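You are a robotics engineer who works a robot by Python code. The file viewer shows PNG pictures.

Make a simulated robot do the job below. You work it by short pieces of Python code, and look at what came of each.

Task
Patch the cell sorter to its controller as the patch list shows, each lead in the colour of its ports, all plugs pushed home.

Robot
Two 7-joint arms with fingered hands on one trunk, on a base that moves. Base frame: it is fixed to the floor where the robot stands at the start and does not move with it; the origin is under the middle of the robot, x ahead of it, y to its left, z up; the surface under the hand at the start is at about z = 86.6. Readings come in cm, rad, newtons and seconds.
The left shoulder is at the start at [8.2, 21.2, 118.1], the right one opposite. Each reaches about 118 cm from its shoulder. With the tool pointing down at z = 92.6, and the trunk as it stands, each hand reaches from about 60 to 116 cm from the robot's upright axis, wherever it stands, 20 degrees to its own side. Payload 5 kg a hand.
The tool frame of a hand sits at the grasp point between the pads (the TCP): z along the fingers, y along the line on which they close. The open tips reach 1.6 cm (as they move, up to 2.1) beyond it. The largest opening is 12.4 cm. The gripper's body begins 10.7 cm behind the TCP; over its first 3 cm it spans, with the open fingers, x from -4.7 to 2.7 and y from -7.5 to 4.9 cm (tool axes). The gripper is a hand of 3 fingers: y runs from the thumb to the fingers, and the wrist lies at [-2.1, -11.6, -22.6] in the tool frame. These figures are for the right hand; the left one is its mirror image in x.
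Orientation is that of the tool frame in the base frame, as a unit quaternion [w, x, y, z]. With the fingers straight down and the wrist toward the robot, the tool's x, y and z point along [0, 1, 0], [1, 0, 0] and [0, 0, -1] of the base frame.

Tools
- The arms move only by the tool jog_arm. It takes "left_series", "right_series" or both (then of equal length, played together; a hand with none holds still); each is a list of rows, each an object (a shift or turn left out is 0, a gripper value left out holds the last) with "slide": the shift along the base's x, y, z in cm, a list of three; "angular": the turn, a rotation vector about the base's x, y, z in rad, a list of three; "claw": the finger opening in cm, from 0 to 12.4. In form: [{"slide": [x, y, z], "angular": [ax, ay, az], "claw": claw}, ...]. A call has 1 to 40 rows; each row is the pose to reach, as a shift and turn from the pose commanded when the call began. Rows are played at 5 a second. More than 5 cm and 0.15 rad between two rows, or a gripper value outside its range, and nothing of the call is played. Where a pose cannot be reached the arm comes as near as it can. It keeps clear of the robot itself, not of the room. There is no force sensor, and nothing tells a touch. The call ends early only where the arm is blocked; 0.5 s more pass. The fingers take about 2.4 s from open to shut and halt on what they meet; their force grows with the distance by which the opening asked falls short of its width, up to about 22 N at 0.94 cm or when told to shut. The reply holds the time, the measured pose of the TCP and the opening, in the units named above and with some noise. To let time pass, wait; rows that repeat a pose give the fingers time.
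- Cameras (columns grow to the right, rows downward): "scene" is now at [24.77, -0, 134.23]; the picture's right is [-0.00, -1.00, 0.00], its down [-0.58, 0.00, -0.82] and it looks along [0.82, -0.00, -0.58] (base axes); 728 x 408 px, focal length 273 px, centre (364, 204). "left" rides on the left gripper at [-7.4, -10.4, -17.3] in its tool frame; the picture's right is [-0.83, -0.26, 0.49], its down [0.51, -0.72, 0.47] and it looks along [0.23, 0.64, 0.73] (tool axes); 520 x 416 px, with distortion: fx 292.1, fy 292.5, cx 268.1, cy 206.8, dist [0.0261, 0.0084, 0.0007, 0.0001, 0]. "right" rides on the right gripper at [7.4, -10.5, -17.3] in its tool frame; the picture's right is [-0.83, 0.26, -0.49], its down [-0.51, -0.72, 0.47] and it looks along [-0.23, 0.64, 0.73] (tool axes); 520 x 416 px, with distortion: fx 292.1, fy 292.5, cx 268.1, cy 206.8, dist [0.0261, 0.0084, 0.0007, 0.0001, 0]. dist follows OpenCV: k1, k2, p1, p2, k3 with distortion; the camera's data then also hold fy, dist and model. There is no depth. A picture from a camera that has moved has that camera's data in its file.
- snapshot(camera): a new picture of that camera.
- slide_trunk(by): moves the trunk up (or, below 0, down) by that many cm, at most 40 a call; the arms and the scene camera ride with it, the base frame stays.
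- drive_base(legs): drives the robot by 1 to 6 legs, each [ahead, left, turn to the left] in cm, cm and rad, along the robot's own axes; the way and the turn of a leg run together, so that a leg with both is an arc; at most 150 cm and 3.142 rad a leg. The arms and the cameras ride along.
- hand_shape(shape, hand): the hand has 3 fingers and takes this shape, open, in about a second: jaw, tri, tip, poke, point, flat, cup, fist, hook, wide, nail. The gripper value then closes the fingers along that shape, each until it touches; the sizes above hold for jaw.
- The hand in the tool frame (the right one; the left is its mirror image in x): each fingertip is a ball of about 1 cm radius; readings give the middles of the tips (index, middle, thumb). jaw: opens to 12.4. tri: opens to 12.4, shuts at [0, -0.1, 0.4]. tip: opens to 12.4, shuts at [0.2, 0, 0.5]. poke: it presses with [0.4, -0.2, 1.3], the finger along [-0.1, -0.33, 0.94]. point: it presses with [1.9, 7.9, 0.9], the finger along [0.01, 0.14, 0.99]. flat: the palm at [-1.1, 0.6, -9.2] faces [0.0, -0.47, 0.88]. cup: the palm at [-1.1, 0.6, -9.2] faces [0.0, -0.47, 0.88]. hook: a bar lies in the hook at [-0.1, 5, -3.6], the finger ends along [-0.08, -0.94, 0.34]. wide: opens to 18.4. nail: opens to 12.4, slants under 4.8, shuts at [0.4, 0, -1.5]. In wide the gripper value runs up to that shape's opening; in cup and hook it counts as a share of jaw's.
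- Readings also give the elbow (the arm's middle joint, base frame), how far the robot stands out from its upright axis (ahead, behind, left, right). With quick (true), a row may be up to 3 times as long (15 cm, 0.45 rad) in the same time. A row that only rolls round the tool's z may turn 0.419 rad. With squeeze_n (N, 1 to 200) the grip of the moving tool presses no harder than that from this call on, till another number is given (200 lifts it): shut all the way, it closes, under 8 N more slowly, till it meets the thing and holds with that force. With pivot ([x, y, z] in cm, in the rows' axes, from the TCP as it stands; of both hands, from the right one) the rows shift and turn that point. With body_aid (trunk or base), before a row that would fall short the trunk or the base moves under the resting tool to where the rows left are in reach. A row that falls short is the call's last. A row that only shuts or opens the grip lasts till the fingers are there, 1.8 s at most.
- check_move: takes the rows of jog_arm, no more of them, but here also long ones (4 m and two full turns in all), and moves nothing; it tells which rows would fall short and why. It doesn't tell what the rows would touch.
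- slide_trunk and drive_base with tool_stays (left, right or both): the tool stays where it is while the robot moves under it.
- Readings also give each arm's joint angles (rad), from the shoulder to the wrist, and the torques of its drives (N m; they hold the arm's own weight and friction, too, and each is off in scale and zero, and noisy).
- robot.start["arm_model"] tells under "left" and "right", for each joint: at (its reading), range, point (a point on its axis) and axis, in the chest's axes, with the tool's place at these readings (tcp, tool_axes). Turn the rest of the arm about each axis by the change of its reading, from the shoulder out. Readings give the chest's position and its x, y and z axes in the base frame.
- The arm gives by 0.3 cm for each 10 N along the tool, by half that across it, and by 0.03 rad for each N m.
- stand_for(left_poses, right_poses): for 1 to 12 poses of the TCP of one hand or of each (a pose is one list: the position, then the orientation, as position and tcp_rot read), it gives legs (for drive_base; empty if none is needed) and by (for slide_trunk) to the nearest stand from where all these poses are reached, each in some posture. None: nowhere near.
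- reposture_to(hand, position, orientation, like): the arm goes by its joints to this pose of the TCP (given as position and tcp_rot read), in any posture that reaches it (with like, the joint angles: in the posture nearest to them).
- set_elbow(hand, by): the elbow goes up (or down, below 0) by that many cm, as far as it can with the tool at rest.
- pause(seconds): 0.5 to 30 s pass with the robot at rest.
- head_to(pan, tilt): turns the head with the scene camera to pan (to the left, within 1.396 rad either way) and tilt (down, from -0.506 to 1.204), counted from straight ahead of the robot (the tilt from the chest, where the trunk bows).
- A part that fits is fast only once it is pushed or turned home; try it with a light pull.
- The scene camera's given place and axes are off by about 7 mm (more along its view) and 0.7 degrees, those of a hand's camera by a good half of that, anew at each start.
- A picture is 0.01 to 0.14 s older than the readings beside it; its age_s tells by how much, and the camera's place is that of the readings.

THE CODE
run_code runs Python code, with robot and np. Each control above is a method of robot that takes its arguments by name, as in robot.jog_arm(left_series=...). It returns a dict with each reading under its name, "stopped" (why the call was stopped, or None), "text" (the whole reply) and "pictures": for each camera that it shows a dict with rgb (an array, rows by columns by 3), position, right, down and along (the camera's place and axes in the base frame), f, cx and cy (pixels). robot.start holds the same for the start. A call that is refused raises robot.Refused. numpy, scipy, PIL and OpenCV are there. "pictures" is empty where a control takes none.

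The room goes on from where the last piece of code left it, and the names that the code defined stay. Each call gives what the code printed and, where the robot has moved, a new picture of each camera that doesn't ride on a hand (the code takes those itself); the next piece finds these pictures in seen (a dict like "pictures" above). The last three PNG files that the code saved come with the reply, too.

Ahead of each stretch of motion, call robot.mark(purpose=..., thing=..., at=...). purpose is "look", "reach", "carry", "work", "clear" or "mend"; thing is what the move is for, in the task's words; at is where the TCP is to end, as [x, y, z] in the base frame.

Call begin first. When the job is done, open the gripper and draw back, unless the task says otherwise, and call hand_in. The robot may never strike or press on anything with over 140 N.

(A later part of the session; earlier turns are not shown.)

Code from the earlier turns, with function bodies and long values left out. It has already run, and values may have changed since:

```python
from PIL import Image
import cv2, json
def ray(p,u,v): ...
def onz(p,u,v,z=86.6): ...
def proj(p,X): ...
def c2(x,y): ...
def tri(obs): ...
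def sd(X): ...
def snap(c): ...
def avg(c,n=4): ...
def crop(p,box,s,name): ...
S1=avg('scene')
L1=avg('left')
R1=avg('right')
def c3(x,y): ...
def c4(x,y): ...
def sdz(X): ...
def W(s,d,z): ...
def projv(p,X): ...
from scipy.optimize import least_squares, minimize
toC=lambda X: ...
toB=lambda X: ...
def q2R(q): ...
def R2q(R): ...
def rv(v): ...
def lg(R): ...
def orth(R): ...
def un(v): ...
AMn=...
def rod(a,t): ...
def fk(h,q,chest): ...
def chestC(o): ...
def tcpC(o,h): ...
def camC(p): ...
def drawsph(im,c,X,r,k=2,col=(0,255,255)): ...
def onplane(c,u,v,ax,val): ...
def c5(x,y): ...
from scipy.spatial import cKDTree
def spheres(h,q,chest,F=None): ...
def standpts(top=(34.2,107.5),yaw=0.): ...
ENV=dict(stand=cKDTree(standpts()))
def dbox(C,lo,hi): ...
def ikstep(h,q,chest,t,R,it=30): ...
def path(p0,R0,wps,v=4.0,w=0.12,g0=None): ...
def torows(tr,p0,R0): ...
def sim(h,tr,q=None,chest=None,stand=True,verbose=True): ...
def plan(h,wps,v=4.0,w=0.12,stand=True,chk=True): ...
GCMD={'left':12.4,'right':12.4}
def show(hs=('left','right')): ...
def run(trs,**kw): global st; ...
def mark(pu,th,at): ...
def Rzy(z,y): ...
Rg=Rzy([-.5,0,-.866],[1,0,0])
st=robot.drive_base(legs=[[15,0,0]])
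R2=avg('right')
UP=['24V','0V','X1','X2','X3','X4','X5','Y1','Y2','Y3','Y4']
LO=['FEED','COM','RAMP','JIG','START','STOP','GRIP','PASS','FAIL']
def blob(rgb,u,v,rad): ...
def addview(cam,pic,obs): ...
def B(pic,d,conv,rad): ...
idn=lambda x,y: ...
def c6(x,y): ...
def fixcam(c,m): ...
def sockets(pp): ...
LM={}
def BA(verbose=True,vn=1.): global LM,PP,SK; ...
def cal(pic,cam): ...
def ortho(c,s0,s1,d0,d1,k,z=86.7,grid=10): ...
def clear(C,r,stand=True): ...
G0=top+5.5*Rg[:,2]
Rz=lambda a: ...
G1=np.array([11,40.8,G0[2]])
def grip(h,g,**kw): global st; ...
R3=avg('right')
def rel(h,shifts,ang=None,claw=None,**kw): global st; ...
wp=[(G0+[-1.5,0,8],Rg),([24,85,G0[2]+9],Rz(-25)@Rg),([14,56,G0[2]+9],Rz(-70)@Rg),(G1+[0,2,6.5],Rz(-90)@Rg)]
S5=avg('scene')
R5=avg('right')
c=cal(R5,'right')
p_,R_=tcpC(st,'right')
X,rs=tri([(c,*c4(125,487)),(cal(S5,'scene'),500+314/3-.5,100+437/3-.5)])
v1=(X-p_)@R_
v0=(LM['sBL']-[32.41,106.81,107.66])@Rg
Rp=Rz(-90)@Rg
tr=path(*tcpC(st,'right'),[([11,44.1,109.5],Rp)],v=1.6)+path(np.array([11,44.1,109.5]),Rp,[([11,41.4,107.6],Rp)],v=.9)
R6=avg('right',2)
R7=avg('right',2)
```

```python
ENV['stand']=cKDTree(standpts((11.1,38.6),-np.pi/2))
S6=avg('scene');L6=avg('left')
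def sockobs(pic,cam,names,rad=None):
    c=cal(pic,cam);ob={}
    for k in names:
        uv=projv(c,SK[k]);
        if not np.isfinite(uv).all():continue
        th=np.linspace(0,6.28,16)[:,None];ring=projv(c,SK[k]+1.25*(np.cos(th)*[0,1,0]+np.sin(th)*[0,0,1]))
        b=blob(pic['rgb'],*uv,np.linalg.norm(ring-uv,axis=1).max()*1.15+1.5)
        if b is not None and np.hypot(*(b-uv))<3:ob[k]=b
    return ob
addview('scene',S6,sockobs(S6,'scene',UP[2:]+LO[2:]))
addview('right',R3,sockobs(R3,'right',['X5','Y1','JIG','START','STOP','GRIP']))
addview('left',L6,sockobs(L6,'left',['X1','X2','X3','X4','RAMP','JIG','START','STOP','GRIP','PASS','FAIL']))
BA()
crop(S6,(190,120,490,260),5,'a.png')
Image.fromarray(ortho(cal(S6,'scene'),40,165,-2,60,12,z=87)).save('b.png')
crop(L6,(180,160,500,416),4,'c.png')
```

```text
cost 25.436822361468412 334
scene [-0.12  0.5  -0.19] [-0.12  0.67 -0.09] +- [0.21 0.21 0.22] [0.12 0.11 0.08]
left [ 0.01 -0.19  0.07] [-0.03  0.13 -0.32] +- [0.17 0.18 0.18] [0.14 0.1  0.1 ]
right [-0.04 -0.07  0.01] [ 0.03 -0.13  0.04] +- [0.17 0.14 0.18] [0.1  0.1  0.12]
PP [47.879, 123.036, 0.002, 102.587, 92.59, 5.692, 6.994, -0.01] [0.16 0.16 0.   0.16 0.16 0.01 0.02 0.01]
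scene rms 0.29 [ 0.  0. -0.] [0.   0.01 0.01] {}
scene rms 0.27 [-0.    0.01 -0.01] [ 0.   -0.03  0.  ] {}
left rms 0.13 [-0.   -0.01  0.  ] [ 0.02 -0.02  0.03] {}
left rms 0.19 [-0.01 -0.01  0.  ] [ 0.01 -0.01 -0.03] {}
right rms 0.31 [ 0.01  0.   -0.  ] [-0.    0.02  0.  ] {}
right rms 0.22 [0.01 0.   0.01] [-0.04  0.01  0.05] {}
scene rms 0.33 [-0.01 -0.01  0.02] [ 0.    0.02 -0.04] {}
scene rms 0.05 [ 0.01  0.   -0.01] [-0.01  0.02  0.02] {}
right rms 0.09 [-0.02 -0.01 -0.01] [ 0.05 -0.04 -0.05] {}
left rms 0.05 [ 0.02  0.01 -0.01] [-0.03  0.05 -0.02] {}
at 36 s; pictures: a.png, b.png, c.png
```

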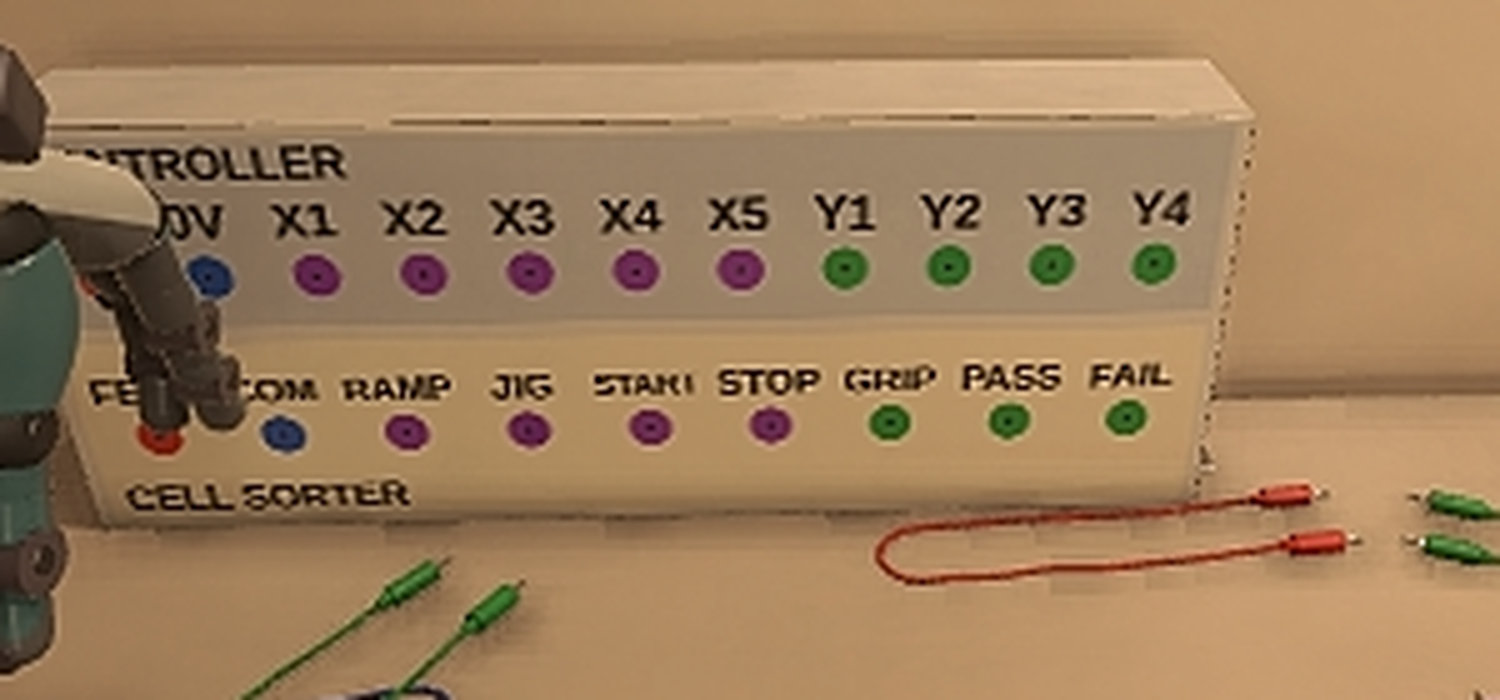

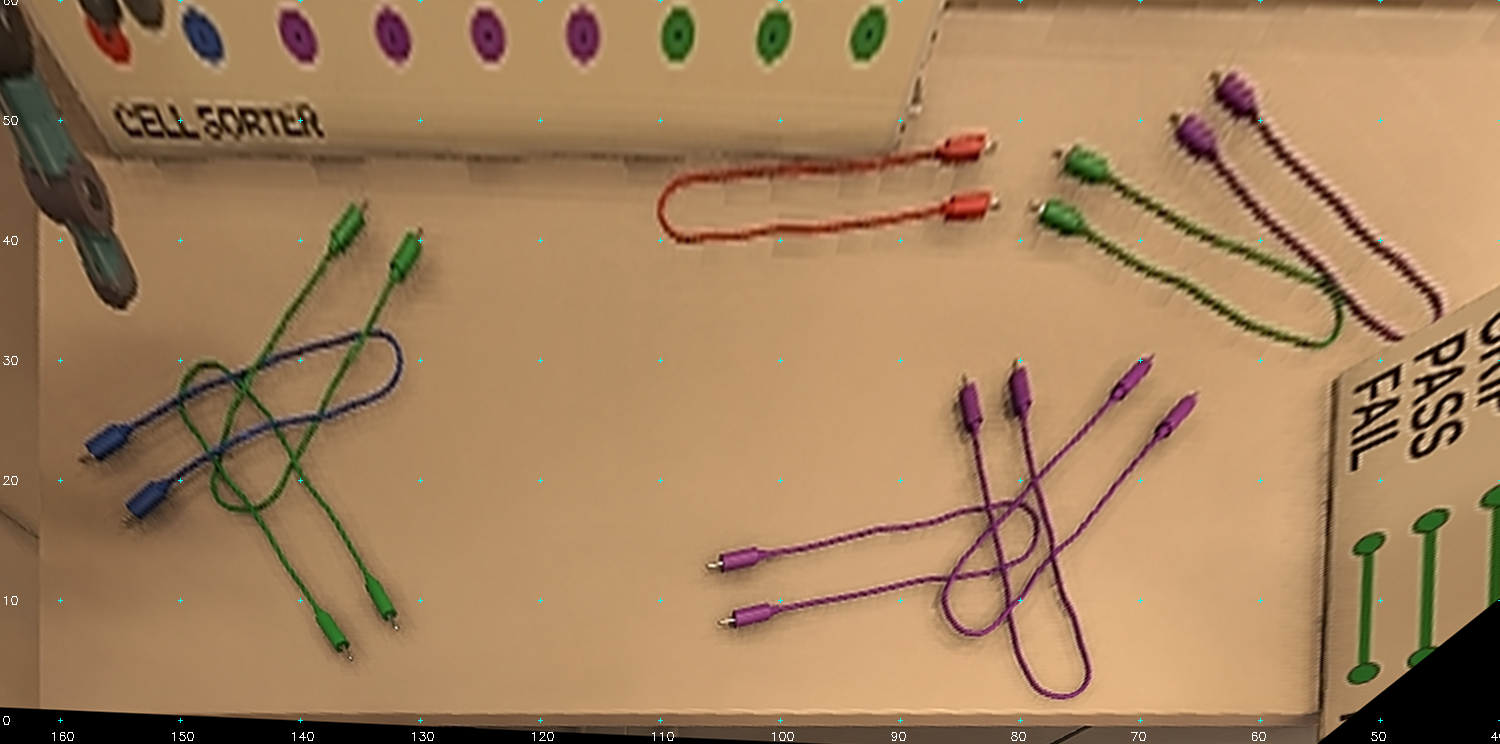

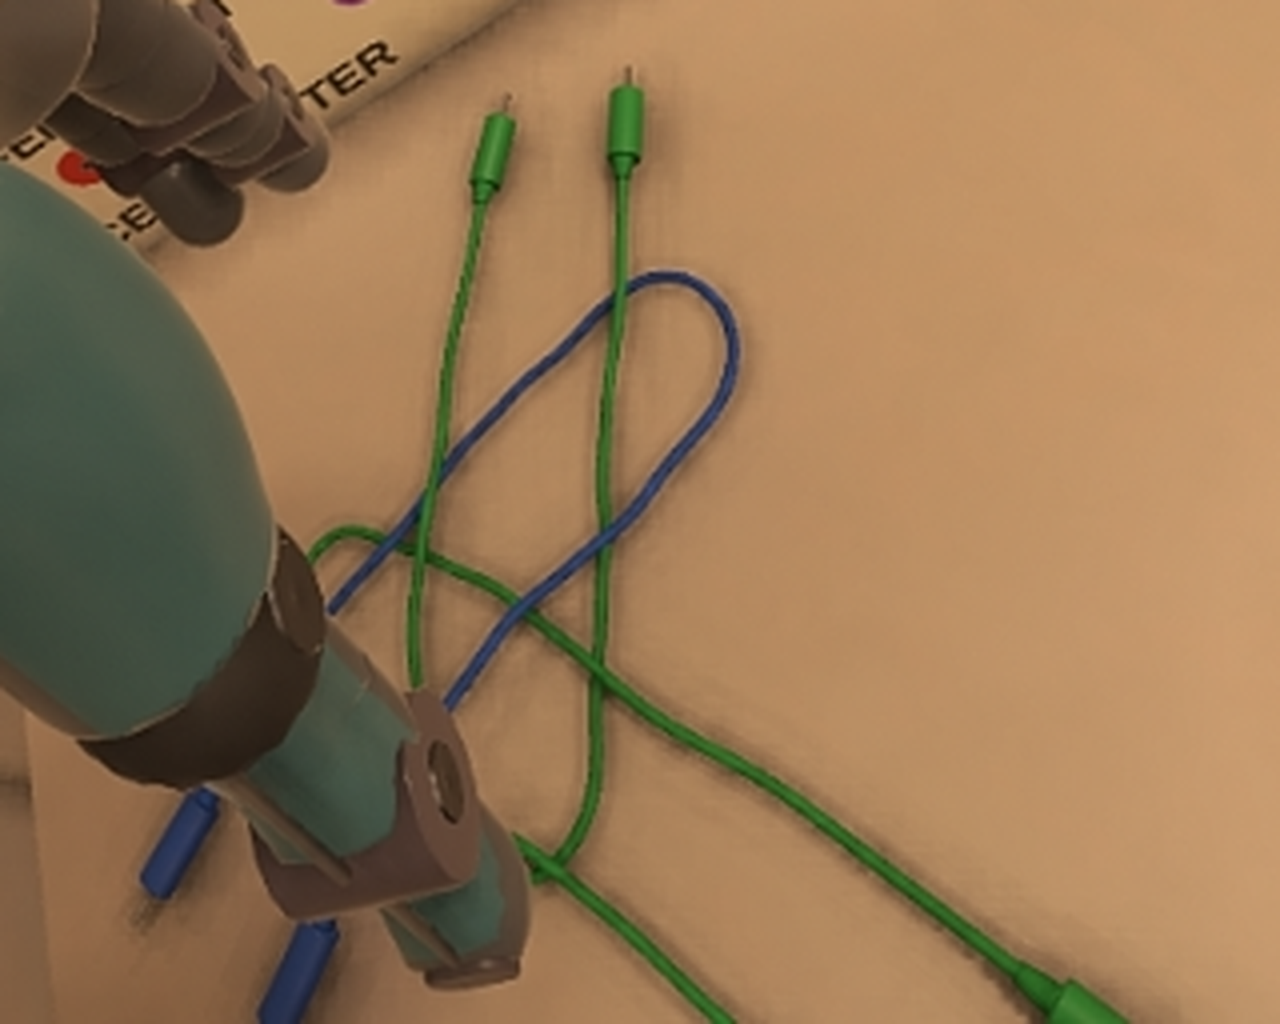

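```python
SX={'right':1,'left':-1}
def Rplug(h,f,u,al):
    f=un(f);u=un(np.array(u,float)-f*(np.array(u)@f));a=np.radians(al)
    z=f*np.sin(a)-u*np.cos(a);x=SX[h]*(f*np.cos(a)+u*np.sin(a));return np.stack([x,np.cross(z,x),z],1)
def hd(psi): return np.array([np.cos(np.radians(psi)),np.sin(np.radians(psi)),0])
def Rgrasp(h,psi,al): return Rplug(h,hd(psi),[0,0,1],al)
def Rins(h,phi,al): return Rplug(h,[1,0,0],[0,-SX[h]*np.sin(np.radians(phi)),np.cos(np.radians(phi))],al)
def swivels(h,t,R,chest=None,N=60,seed=0):
    """all postures for a pose, by sampling"""
    chest=chest or chestC(st);rs=np.random.RandomState(seed);lo,hi=AMn[h]['rng'].T;out=[]
    for _ in range(N):
        q0=np.r_[rs.uniform(.8,2.6),rs.uniform(0,1.5),rs.uniform(-1.8,0),rs.uniform(.5,2.3),rs.uniform(lo[4:],hi[4:])]
        q,er=ikstep(h,q0,chest,t,R,40)
        if er<1e-3:
            D=clear(*spheres(h,q,chest));out.append((q,np.minimum(q-lo,hi-q).min(),min(v.min() for v in D.values()),fk(h,q,chest)[2][3]))
    return out
def summ(h,t,R,name,chest=None):
    o_=swivels(h,np.array(t,float),R,chest);sg=np.sign(st[h+'_joint angles'][5])
    for s_ in(sg,-sg):
        g=[x for x in o_ if np.sign(x[0][5])==s_ and x[2]>1 and x[3][2]>97]
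        if g:
            b=max(g,key=lambda x:min(x[1],.6)+.01*min(x[2],4));print(name,h,'same' if s_==sg else 'flip','q',b[0],'m %.2f cl %.1f'%b[1:3],'elb',b[3].round())
        else: print(name,h,'same' if s_==sg else 'flip','none')
al=30
for h in('right','left'):
    summ(h,[18.4,152.8,88.5],Rgrasp(h,130,al),'blue2')
    for ph in(0,35,70): summ(h,[45.5,144,93],Rins(h,ph,al),'COM%d'%ph)
summ('left',[42.8,84.6,88.5],Rgrasp('left',-83,al),'red1')
summ('left',[45.5,151,93],Rins('left',35,al),'FEED')
summ('left',[38.7,131.2,88.5],Rgrasp('left',-28,al),'gB2')
summ('left',[10,133.2,88.5],Rgrasp('left',-152,al),'gA2')
```

```text
blue2 right same q [ 1.73  0.04 -1.36  1.56 -2.07  0.94 -2.23] m 0.44 cl 6.8 elb [  7.  93. 101.]
blue2 right flip q [ 1.87  0.06 -1.53  1.56  1.16 -0.8   1.  ] m 0.46 cl 6.8 elb [  9.  92. 107.]
COM0 right same none
COM0 right flip none
COM35 right same q [ 2.21 -0.24 -1.85  0.91 -1.74  1.31 -0.09] m 0.16 cl 4.2 elb [  9. 106. 122.]
COM35 right flip q [ 1.86 -0.26 -1.18  0.91  0.68 -1.63  2.87] m 0.13 cl 4.2 elb [  7. 107. 108.]
COM70 right same q [ 2.16  0.03 -1.83  1.22 -1.69  0.75  0.13] m 0.43 cl 2.6 elb [ 11.  93. 119.]
COM70 right flip q [ 1.63 -0.06 -0.97  1.22  0.78 -1.27  2.97] m 0.03 cl 2.6 elb [ 6. 97. 98.]
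blue2 left same q [ 2.33  0.86 -2.15  1.44  2.25 -1.84 -1.76] m 0.17 cl 6.1 elb [ -1. 168. 123.]
blue2 left flip q [ 2.34  0.85 -2.18  1.44 -0.88  1.83  1.38] m 0.18 cl 6.1 elb [ -1. 168. 124.]
COM0 left same q [ 1.84  0.75 -1.32  1.63  0.58 -1.83  2.49] m 0.17 cl 2.9 elb [  2. 164. 109.]
COM0 left flip q [ 2.47  0.64 -2.25  1.63 -2.06  1.44 -0.3 ] m 0.31 cl 2.9 elb [  3. 160. 130.]
COM35 left same q [ 1.7   0.89 -1.04  1.61  0.99 -1.51  2.53] m 0.48 cl 4.2 elb [ -4. 169. 107.]
COM35 left flip q [ 1.98  0.95 -1.45  1.61 -1.99  1.34 -0.52] m 0.67 cl 4.2 elb [ -4. 171. 114.]
COM70 left same q [ 2.    1.07 -1.58  1.51  1.8  -0.87  2.38] m 0.62 cl 3.4 elb [ -8. 175. 115.]
COM70 left flip q [ 1.75  1.05 -1.21  1.51 -1.5   1.01 -0.74] m 1.00 cl 3.4 elb [ -9. 174. 110.]
red1 left same none
red1 left flip none
FEED left same q [ 1.66  0.96 -0.98  1.57  1.02 -1.47  2.41] m 0.54 cl 4.2 elb [ -7. 172. 107.]
FEED left flip q [ 1.95  1.02 -1.4   1.57 -1.97  1.31 -0.64] m 0.70 cl 4.2 elb [ -7. 173. 114.]
gB2 left same q [ 1.84  0.8  -1.46  1.91  0.56 -1.6   2.4 ] m 0.40 cl 6.8 elb [  0. 166. 109.]
gB2 left flip q [ 1.93  0.8  -1.58  1.91 -2.54  1.57 -0.69] m 0.32 cl 6.8 elb [  1. 166. 112.]
gA2 left same q [ 1.17  1.12 -0.68  2.02  1.9  -1.24 -0.22] m 0.49 cl 6.8 elb [-18. 177. 101.]
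gA2 left flip q [ 2.48  1.18 -2.26  2.02 -0.75  0.78  2.58] m 0.30 cl 6.8 elb [-14. 178. 123.]
at 36 s; pictures: none, as the robot has not moved
```

```python
p_,R_=tcpC(st,'right');Rb=Rgrasp('right',130,30);b2=np.array([18.4,152.8,87.2])
hov=b2-9*Rb[:,2]
def slerp(A,B_,u): return rv(u*lg(B_@A.T))@A
trR=plan('right',[(p_-8.5*R_[:,2],R_),([13,58,120],slerp(R_,Rb,.2)),([15,105,110],slerp(R_,Rb,.7)),(hov+[0,-8,3],Rb),(hov,Rb)])
Rh=Rzy([0,0,-1],[1,0,0])
trL=plan('left',[([17,180,103],Rz(-70)@Rh,5)],v=3,w=.09)
def armdist(QL,QR):
    N=max(len(QL),len(QR));ch=chestC(st);best=(99,)
    for i in range(N):
        a,ra=spheres('left',QL[min(i,len(QL)-1)],ch);b,rb=spheres('right',QR[min(i,len(QR)-1)],ch)
        D=np.linalg.norm(a[:,None]-b[None],axis=2)-ra[:,None]-rb[None];best=min(best,(round(D.min(),1),i,np.unravel_index(D.argmin(),D.shape)))
    return best
print(armdist(sim('left',trL,verbose=False)[0],sim('right',trR,verbose=False)[0]))
```

```text
right rows 35 err 0.000 lim 0.02 q [ 1.97  0.12 -1.5   1.57 -1.83  0.83 -2.22] elbow [  9.94  88.97 111.55] {'table': (13.3, 34, 13), 'stand': (3.1, 0, 13)}
  check: every row is in reach
right fingertips at the last pose, as now bent (base frame): [[183.1, 47.0, 95.0], [182.6, 44.9, 93.8], [177.1, 47.9, 94.7]]
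left rows 14 err 0.000 lim 0.21 q [ 1.06  1.31 -0.04  1.36  1.87 -1.79 -1.19] elbow [-24.75 181.18 109.11] {'table': (13.2, 0, 3)}
  check: every row is in reach
left fingertips at the last pose, as now bent (base frame): [[198.6, 62.0, 102.7], [200.6, 60.5, 102.6], [207.9, 72.9, 102.9]]
(np.float64(27.1), 34, (np.int64(13), np.int64(13)))
at 36 s; pictures: scene
```

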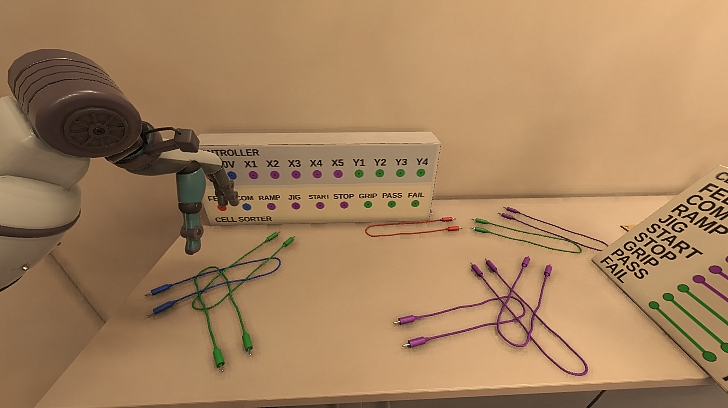

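```python
trR=plan('right',[(p_-10.5*R_[:,2],R_),([12,56,120.5],slerp(R_,Rb,.2)),([15,105,110],slerp(R_,Rb,.7)),(hov+[0,-8,3],Rb),(hov,Rb)])
mark('reach','blue lead, first plug',b2)
run({'right':trR,'left':[(*tcpC(st,'left'),12.4)]*6+trL})
st=robot.hand_shape(shape='nail',hand='right');GCMD['right']=12.4
print(st['right_fingertips'],st['right_finger_gap']);show()
R8=avg('right');L8=avg('left');S8=avg('scene')
crop(R8,(0,0,520,416),2,'a.png');crop(L8,(0,0,520,416),2,'b.png')
```

```text
right rows 36 err 0.000 lim 0.02 q [ 2.07  0.12 -1.62  1.57 -1.75  0.72 -2.18] elbow [ 10.33  88.89 115.83] {'table': (13.3, 35, 13), 'stand': (3.2, 0, 13)}
  check: every row is in reach
right fingertips at the last pose, as now bent (base frame): [[183.1, 47.0, 95.0], [182.6, 44.9, 93.8], [177.1, 47.9, 94.7]]
right miss [-0.12  0.28  0.19] rot [ 0.2  -0.08 -0.06]
left miss [-0.1   0.13  0.02] rot [ 0.09  0.07 -0.11]
right p [ 21.18 149.63  95.18] z [-0.32  0.39 -0.87] x [-0.56  0.66  0.5 ] gap 3.93 q [ 2.    0.12 -1.53  1.57 -1.81  0.79 -2.2 ] elb [ 10.16  89.25 112.79]
left p [ 16.9  180.13 103.02] z [-0.  0. -1.] x [ 0.94  0.34 -0.  ] gap 4.92 q [ 1.12  1.41 -0.23  1.35  1.99 -1.7  -1.23] elb [-26.45 182.26 113.  ]
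[[0.05, 6.96, 0.24], [-1.3, -0.42, -5.36], [-0.09, -7.05, 0.22]] 11.01
left p [ 16.89 180.13 103.03] z [-0.  0. -1.] x [ 0.94  0.34 -0.  ] gap 4.92 q [ 1.12  1.41 -0.23  1.35  1.99 -1.7  -1.23] elb [-26.45 182.26 113.  ]
right p [ 21.19 149.6   95.2 ] z [-0.32  0.39 -0.86] x [-0.56  0.66  0.5 ] gap 11.01 q [ 2.    0.12 -1.53  1.57 -1.81  0.79 -2.2 ] elb [  9.93  88.93 112.91]
at 45 s; pictures: scene, a.png, b.png
```

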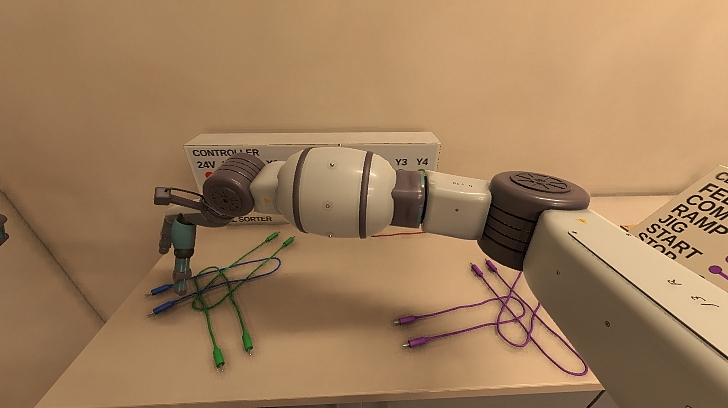

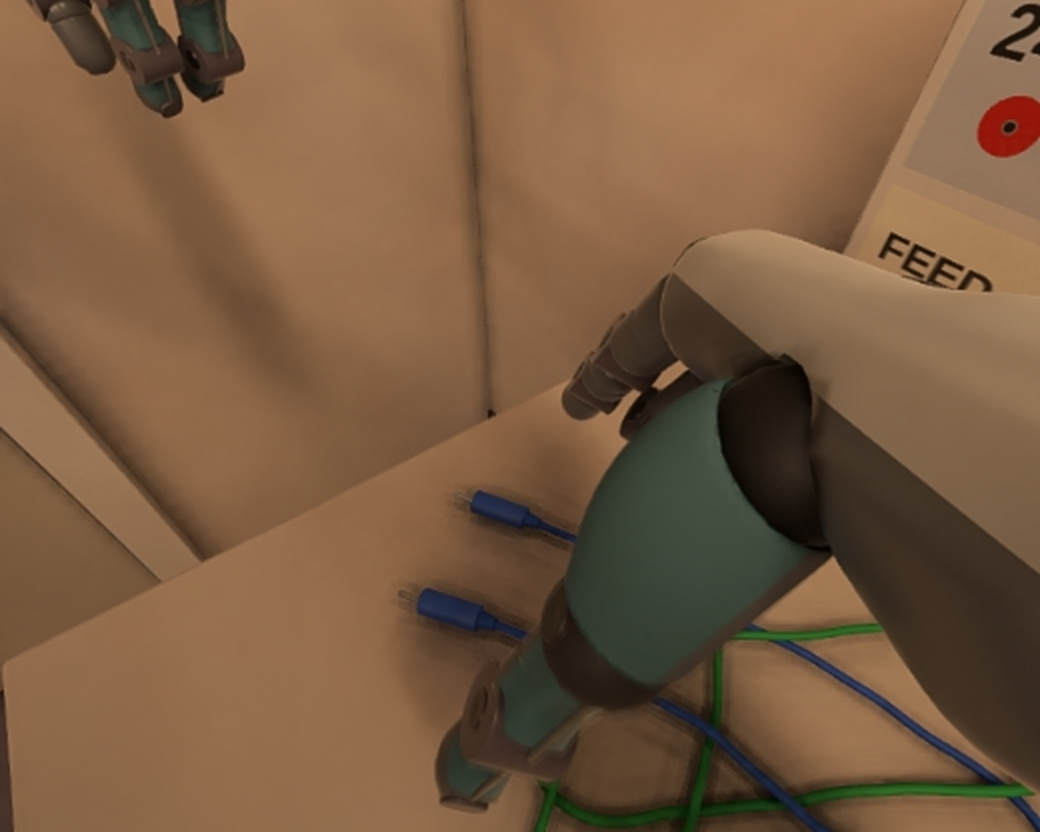

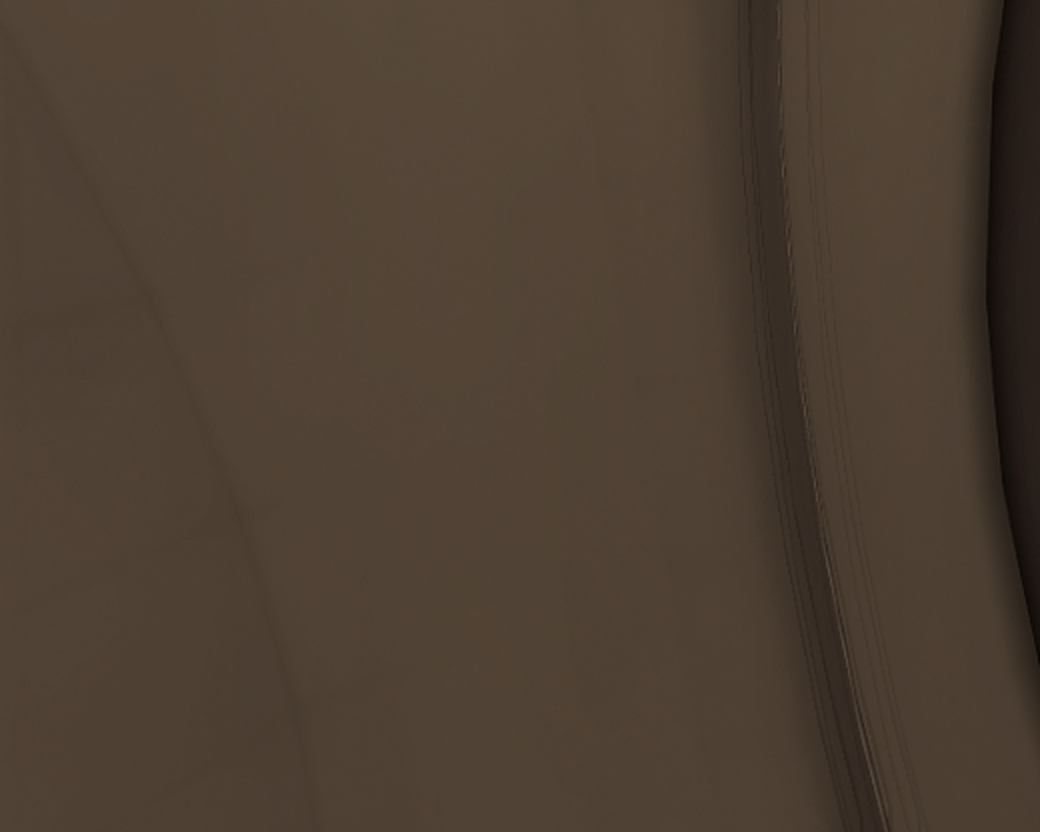

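```python
from scipy.ndimage import map_coordinates
PL=dict(Lb=3.2,rb=.65,Lp=1.6,rp=.2)
def iscol(c,col):
    c=np.array(c,float);r,g,b=c[...,0],c[...,1],c[...,2]
    if col=='blue':return (b>1.02*r)&(b>1.12*g)&(b>25)
    if col=='green':return (g>1.15*r)&(g>1.5*b)&(g>25)
    if col=='red':return (r>2.5*g)&(r>2.5*b)&(r>50)
    if col=='purple':return (r>1.6*g)&(b>1.25*g)&(r>35)
def contour(c,F,f,D=PL,pin=False):
    """3d points on the outline of the plug body (front face centre F, axis f), and points just inside it"""
    Lb,rb=D['Lb'],D['rb'];v=c['position']-(F-f*Lb/2);w=un(v-f*(v@f));s=np.cross(f,w);dist=np.linalg.norm(v-f*(v@f));k=rb/dist
    Pt=[];In=[];kind=[]
    for sg in(1,-1):
        nrm=sg*s*np.sqrt(1-k*k)+w*k
        for u in np.linspace(.07,.93,12):Pt.append(F-f*Lb*u+rb*nrm);In.append(F-f*Lb*u);kind.append(0)
    for Cc,dr,lo_,kd in((F,f,.42,1),(F-f*Lb,-f,.72,2)):
        sg=-1 if (c['position']-Cc)@dr>0 else 1
        for a in(-.88,-.76,-.62,-.48,.48,.62,.76,.88):
            if abs(a)<lo_:continue
            X=Cc+rb*(a*s+sg*np.sqrt(1-a*a)*w);Pt.append(X);In.append(X-dr*.5);kind.append(kd)
    return np.array(Pt),np.array(In),np.array(kind)
def edges(c,F,f,col,D=PL,half=2.5,dark=.55):
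    Pt,In,kind=contour(c,F,f,D);uv=projv(c,Pt);ax=projv(c,F)-projv(c,F-f*D['Lb']);ax=un(ax);nr=np.array([-ax[1],ax[0]])
    d=uv-projv(c,In);N=np.where((kind==0)[:,None],np.sign(d@nr)[:,None]*nr,np.sign(d@ax)[:,None]*ax)
    t=np.linspace(-half,half,21);S=uv[:,None]+t[None,:,None]*N[:,None]
    pr=np.stack([map_coordinates(c['rgb'][...,k].astype(float),[S[...,1],S[...,0]],order=1,mode='nearest') for k in range(3)],-1)
    out=[]
    for i in range(len(uv)):
        ci=pr[i,:3].mean(0);co=pr[i,-3:].mean(0)
        if not iscol(ci,col) or iscol(co,col) or co[0]<dark*150 or co[0]<1.12*co[1]:continue
        b=un(co);g=ci-(ci@b)*b;a=np.clip((pr[i]@g)/(ci@g),-.2,1.2);g2=ci-co;a2=((pr[i]-co)@g2)/(g2@g2);a=(a+a2)/2
        j=np.where((a[:-1]>=.5)&(a[1:]<.5))[0]
        if len(j)!=1:continue
        j=j[0];tt=t[j]+(a[j]-.5)/(a[j]-a[j+1])*(t[1]-t[0]);out.append((i,uv[i]+tt*N[i],N[i]))
    return out
def dirf(ps,el): return np.array([np.cos(el)*np.cos(ps),np.cos(el)*np.sin(ps),np.sin(el)])
def fitplug(cs,F,f,col,prior=None,dims=False,pts=(),halves=(4,3,2.5,2.5),verbose=True,dark=.55):
    f=un(f);x=np.r_[F,np.arctan2(f[1],f[0]),np.arcsin(f[2]),np.zeros(len(cs)),PL['Lb'],PL['rb']];x00=x.copy()
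    def un_(x): return x[:3],dirf(x[3],x[4]),dict(PL,Lb=x[-2],rb=x[-1])
    for hf in halves:
        F,f,D=un_(x);E=[]
        for c in cs:
            rpx=D['rb']*c['f']/np.linalg.norm(c['position']-F);E.append(edges(c,F,f,col,D,half=min(hf,max(1.6,rpx*hf/3.2)),dark=dark))
        def res(x):
            F,f,D=un_(x);r=[]
            for k,(c,e_) in enumerate(zip(cs,E)):
                if e_:
                    uv=projv(c,contour(c,F,f,D)[0]);r+=[((uv[i]-q)@N+x[5+k])/.35 for i,q,N in e_]
                r.append(x[5+k]/.25)
            for c,uv,off in pts: r+=list((projv(c,F+f*off)-uv)/.3)
            r+=list((x[-2:]-[PL['Lb'],PL['rb']])/(1 if dims else 1e-3))+list((x[:5]-x00[:5])/[3,3,3,1,1])
            if prior:r+=list(prior(F,f))
            return np.array(r)
        s=least_squares(res,x,loss='soft_l1',f_scale=1.5);x=s.x
    F,f,D=un_(x);cov=np.linalg.inv(s.jac.T@s.jac)
    if verbose:print('F',F,'psi %.1f el %.1f'%tuple(np.degrees(x[3:5])),'sd',np.sqrt(np.diag(cov))[:3],np.degrees(np.sqrt(np.diag(cov))[3:5]),'n',[len(e_) for e_ in E],'off',x[5:-2],'rms %.2f'%np.sqrt(np.mean(s.fun**2)),(D if dims else ''))
    fitplug.E=E
    return F,f
def overlay(c,F,f,size=480,span=5.,E=None,extra=(),ctr=None,draw=True):
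    ctr=F-f*.8 if ctr is None else ctr
    u0=projv(c,ctr);hw=span*c['f']/((ctr-c['position'])@c['along']);k=size/(2*hw)
    M=np.array([[k,0,size/2-k*u0[0]],[0,k,size/2-k*u0[1]]]);im=cv2.warpAffine(c['rgb'],M,(size,size),flags=cv2.INTER_CUBIC)
    T=lambda uv:tuple(np.round(M@np.r_[uv,1]).astype(int).tolist())
    if draw:
        for uv in projv(c,contour(c,F,f)[0]):cv2.circle(im,T(uv),1,(255,255,0),-1)
        cv2.drawMarker(im,T(projv(c,F+f*PL['Lp'])),(0,255,255),cv2.MARKER_TILTED_CROSS,7,1)
        for _,q,_ in(E or []):cv2.circle(im,T(q),1,(255,255,255),-1)
    for X in extra:cv2.drawMarker(im,T(projv(c,np.array(X))),(0,255,0),cv2.MARKER_CROSS,9,1)
    overlay.M=M
    return im
def save(ims,name='a.png'): Image.fromarray(np.hstack(ims) if isinstance(ims,list) else ims).save(name)
flat=lambda F,f:[f[2]/.01]
ims=[]
for cs,ctr,ps,col in(([cal(R8,'right'),cal(S6,'scene'),cal(L6,'left')],[18.3,152.9,87],128,'blue'),([cal(R1,'right'),cal(R2,'right'),cal(S6,'scene')],LM['pA2'],100,'purple'),([cal(L1,'left'),cal(S6,'scene'),cal(S1,'scene')],LM['gA1'],-148,'green')):
    F,f=fitplug(cs,np.array(ctr)+1.6*hd(ps),hd(ps),col,prior=flat,dims=True,halves=(5,4,3,2.5,2.5),dark=.4);ims.append(overlay(cs[0],F,f,E=fitplug.E[0],span=4))
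save(ims)
```

```text
F [ 17.37 154.1   86.95] psi 129.8 el 0.0 sd [0.02 0.03 0.04] [0.58 0.55] n [24, 31, 30] off [-0.17  0.07  0.28] rms 1.00 {'Lb': np.float64(2.975033466303717), 'rb': np.float64(0.5819181692815716), 'Lp': 1.6, 'rp': 0.2}
F [  8.47 103.72  86.85] psi 103.4 el 0.1 sd [0.01 0.02 0.02] [0.4  0.45] n [36, 34, 35] off [-0.06  0.05  0.01] rms 0.69 {'Lb': np.float64(2.952267488692814), 'rb': np.float64(0.63949913971696), 'Lp': 1.6, 'rp': 0.2}
F [  6.19 136.51  86.88] psi -145.5 el -0.0 sd [0.02 0.02 0.04] [0.41 0.55] n [36, 36, 35] off [ 0.04 -0.02 -0.01] rms 0.42 {'Lb': np.float64(2.8839225875658347), 'rb': np.float64(0.6219344902194597), 'Lp': 1.6, 'rp': 0.2}
at 45 s; pictures: a.png
```

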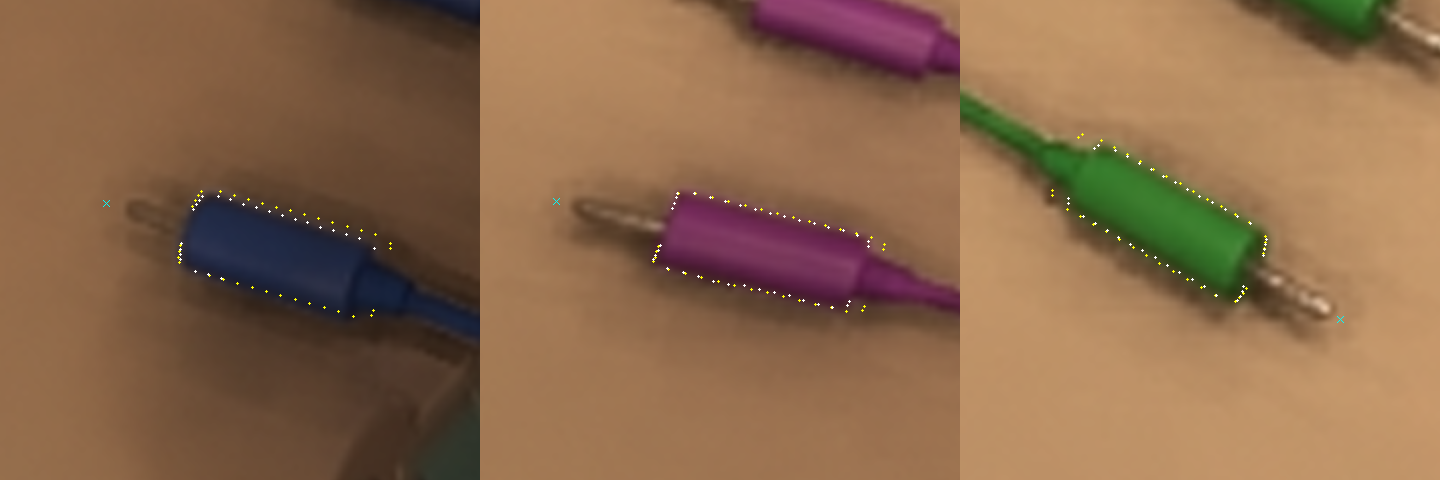

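```python
PL.update(Lb=2.95,rb=.62,Lp=1.32);ZP=86.88;ZT=86.3
ontab=lambda F,f:[f[2]/.01,(F[2]-ZP)/.02]
F,f=fitplug([cal(R8,'right')],np.array([17.37,154.1,ZP]),hd(130),'blue',prior=ontab,dark=.3)
psi=np.degrees(np.arctan2(f[1],f[0]));Rb=Rgrasp('right',psi,30);Pp=F-1.85*f
tgt=Pp+[0,0,3.6]-Rb@[.4,0,-1.2]
tr=plan('right',[(tgt,Rb,2.4)],v=.7,chk=False)
run({'right':tr});st=robot.jog_arm(right_series=[{'claw':2.4}]) if abs(st['right_finger_gap']-2.4)>.3 else st
print(st['right_fingertips'],st['right_finger_gap'])
R9=avg('right');S9=avg('scene');crop(R9,(170,180,370,360),6,'a.png');crop(S9,(130,240,220,330),10,'b.png')
```

```text
F [ 17.37 154.1   86.88] psi 127.4 el 0.0 sd [0.01 0.02 0.02] [0.5  0.57] n [35] off [-0.02] rms 0.16 
right rows 11 err 0.000 lim 0.47 q [ 1.94  0.06 -1.59  1.58 -2.    0.76 -2.02] elbow [  9.8   91.72 109.69] {'table': (7.8, 10, 13)}
right miss [-0.01 -0.11 -0.04] rot [0.2  0.06 0.29]
right p [ 18.33 152.72  89.2 ] z [-0.31  0.4  -0.86] x [-0.53  0.68  0.5 ] gap 2.61 q [ 1.93  0.07 -1.59  1.58 -2.    0.76 -2.03] elb [  9.7   91.25 109.15]
[[0.43, 2.26, -1.45], [-1.32, -0.39, -5.68], [0.27, -2.56, -1.55]] 2.61
at 50 s; pictures: scene, a.png, b.png
```

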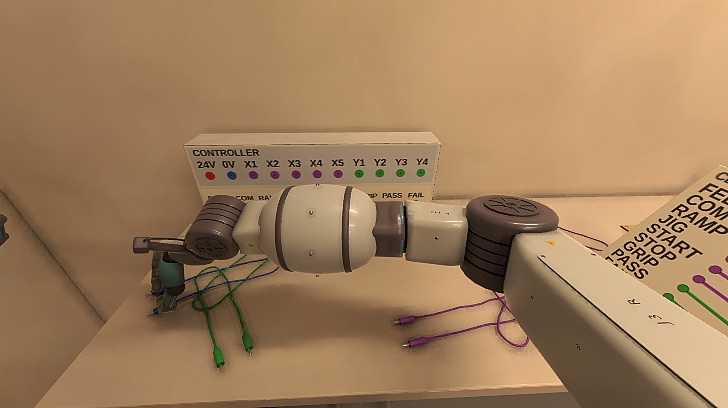

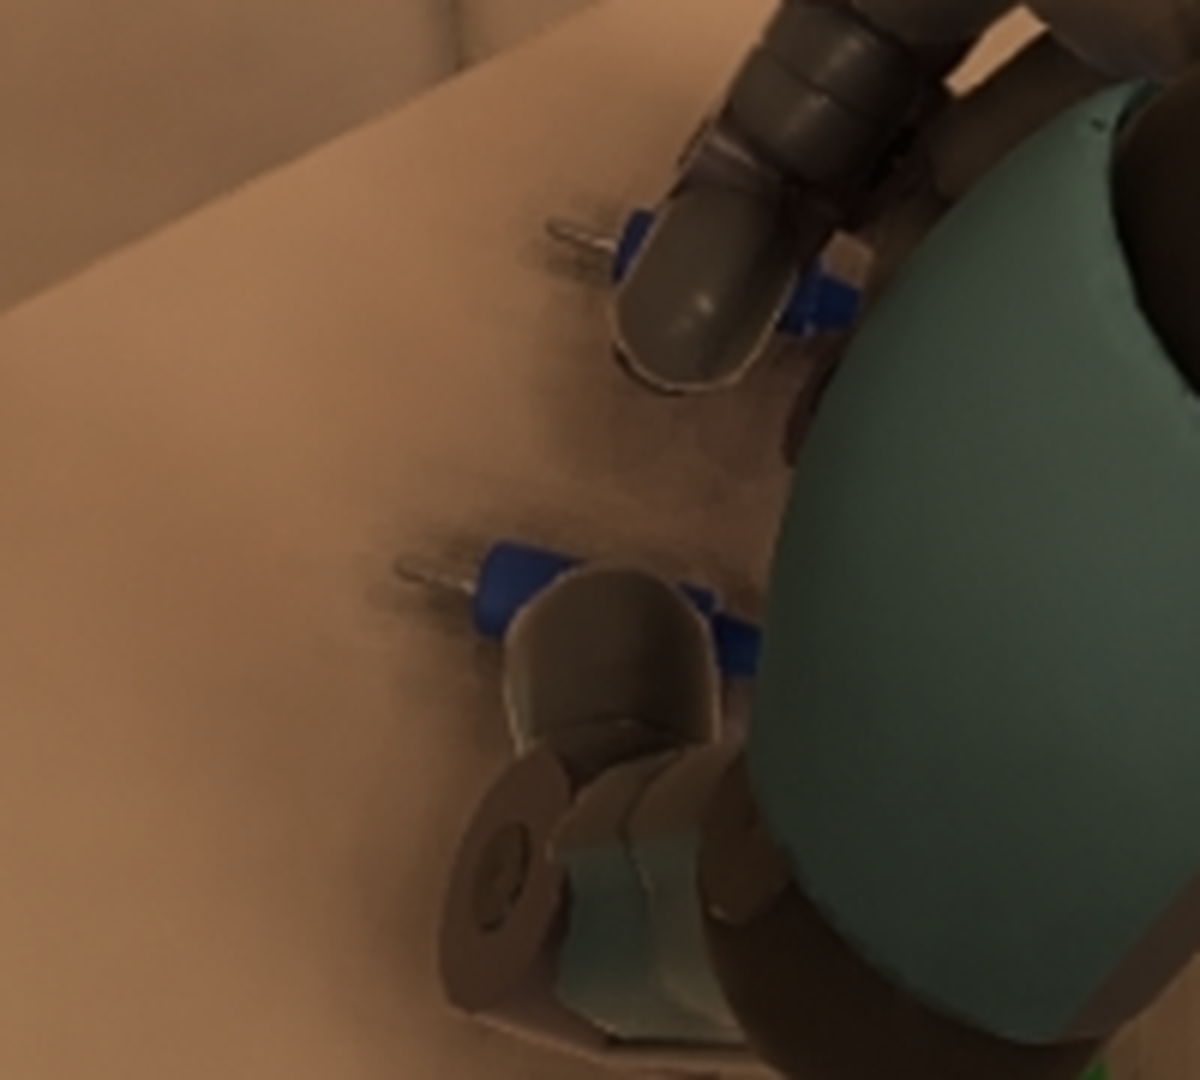

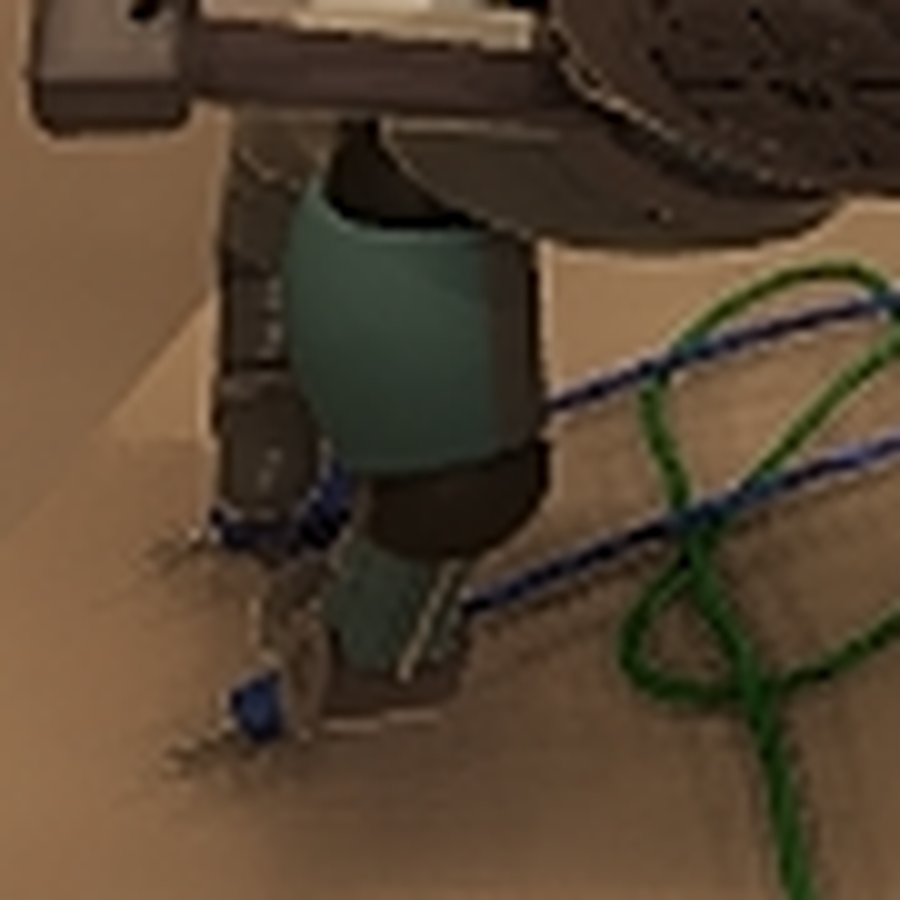

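```python
def tipmid(h): T=np.array(st[h+'_fingertips']);return (T[0]+T[2])/2
def tipw(h): p_,R_=tcpC(st,h);return p_+R_@tipmid(h)
Pp=F-1.8*f;dl=np.r_[Pp[:2],87.25]-tipw('right');print(dl)
t0=np.array(st['right_joint torques'])
rel('right',[dl*u for u in(.3,.6,.8,.92,1)])
print(tipw('right'),st['right_fingertips'],np.array(st['right_joint torques'])-t0)
R10=avg('right');crop(R10,(170,180,370,360),6,'a.png')
```

```text
[-0.03  0.39 -3.42]
moved [-0.04  0.18 -3.61] asked [-0.03  0.39 -3.42] rot [0. 0. 0.] gap 2.46  
[ 18.48 152.55  87.16] [[0.56, 2.2, -1.37], [-1.32, -0.39, -5.68], [0.34, -2.33, -1.73]] [-2.23 -1.75 -2.98 -0.64 -0.05  0.5  -0.09]
at 51 s; pictures: scene, a.png
```

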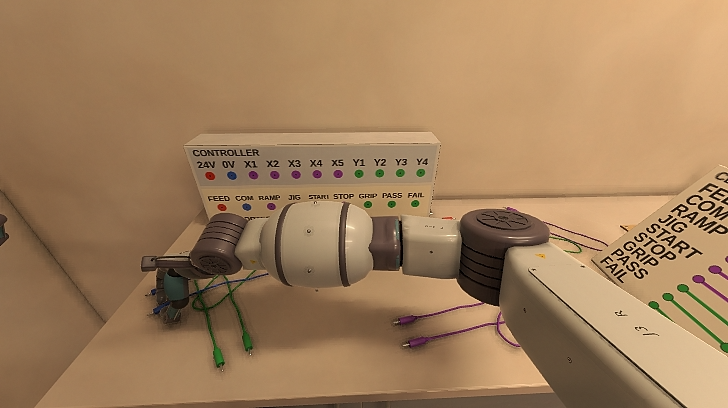

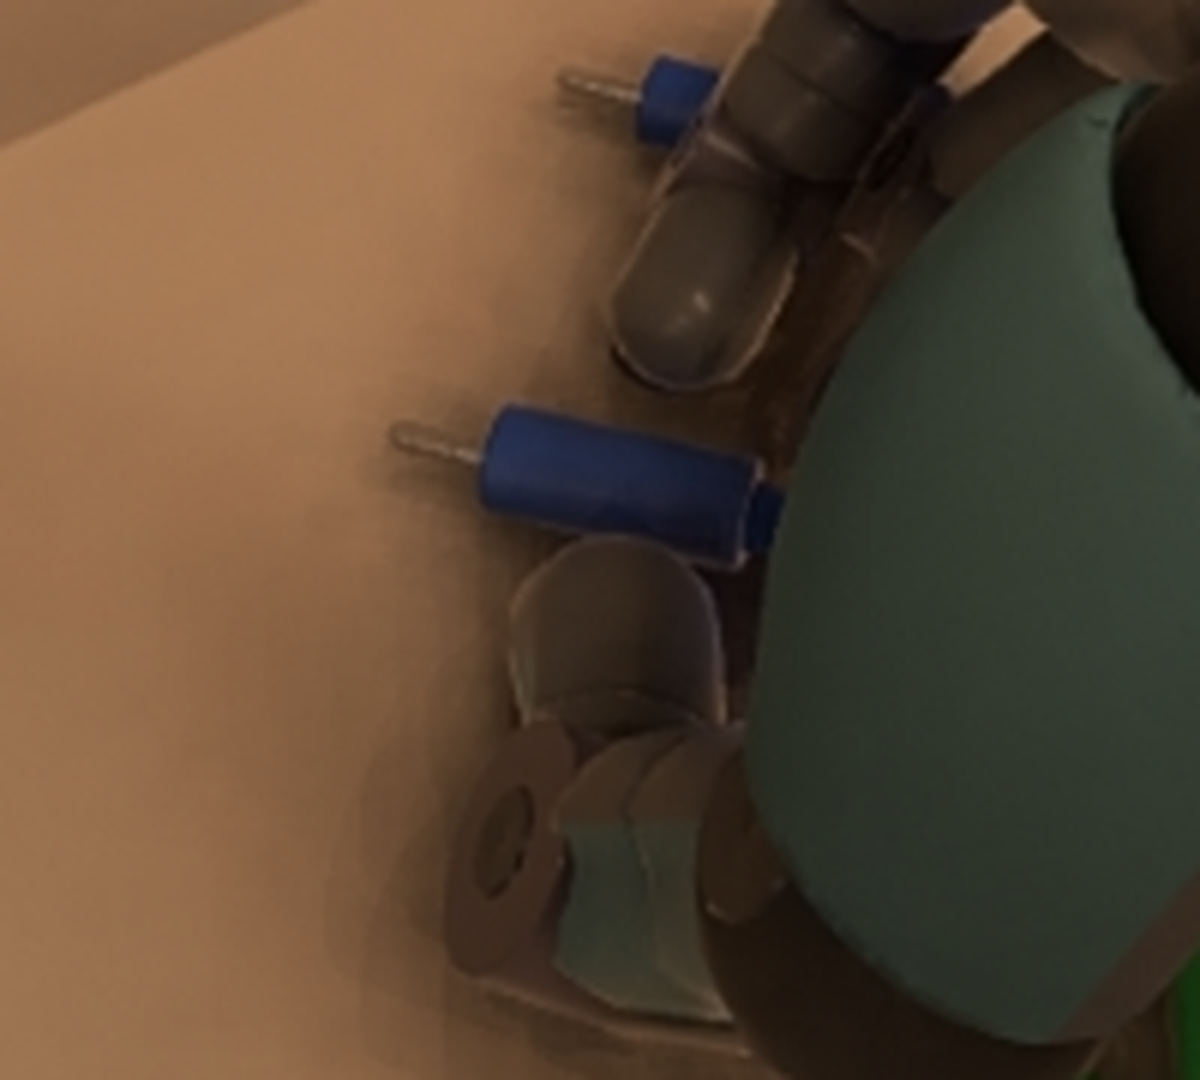

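```python
grip('right',0,squeeze_n=5)
print(tipw('right'))
R11=avg('right');crop(R11,(170,180,370,360),6,'a.png')
```

```text
gap 0.67 [[0.63, 1.09, -1.4], [-1.31, -0.31, -6.3], [0.38, -1.69, -1.69]] None
[ 18.23 152.46  87.17]
at 53 s; pictures: scene, a.png
```

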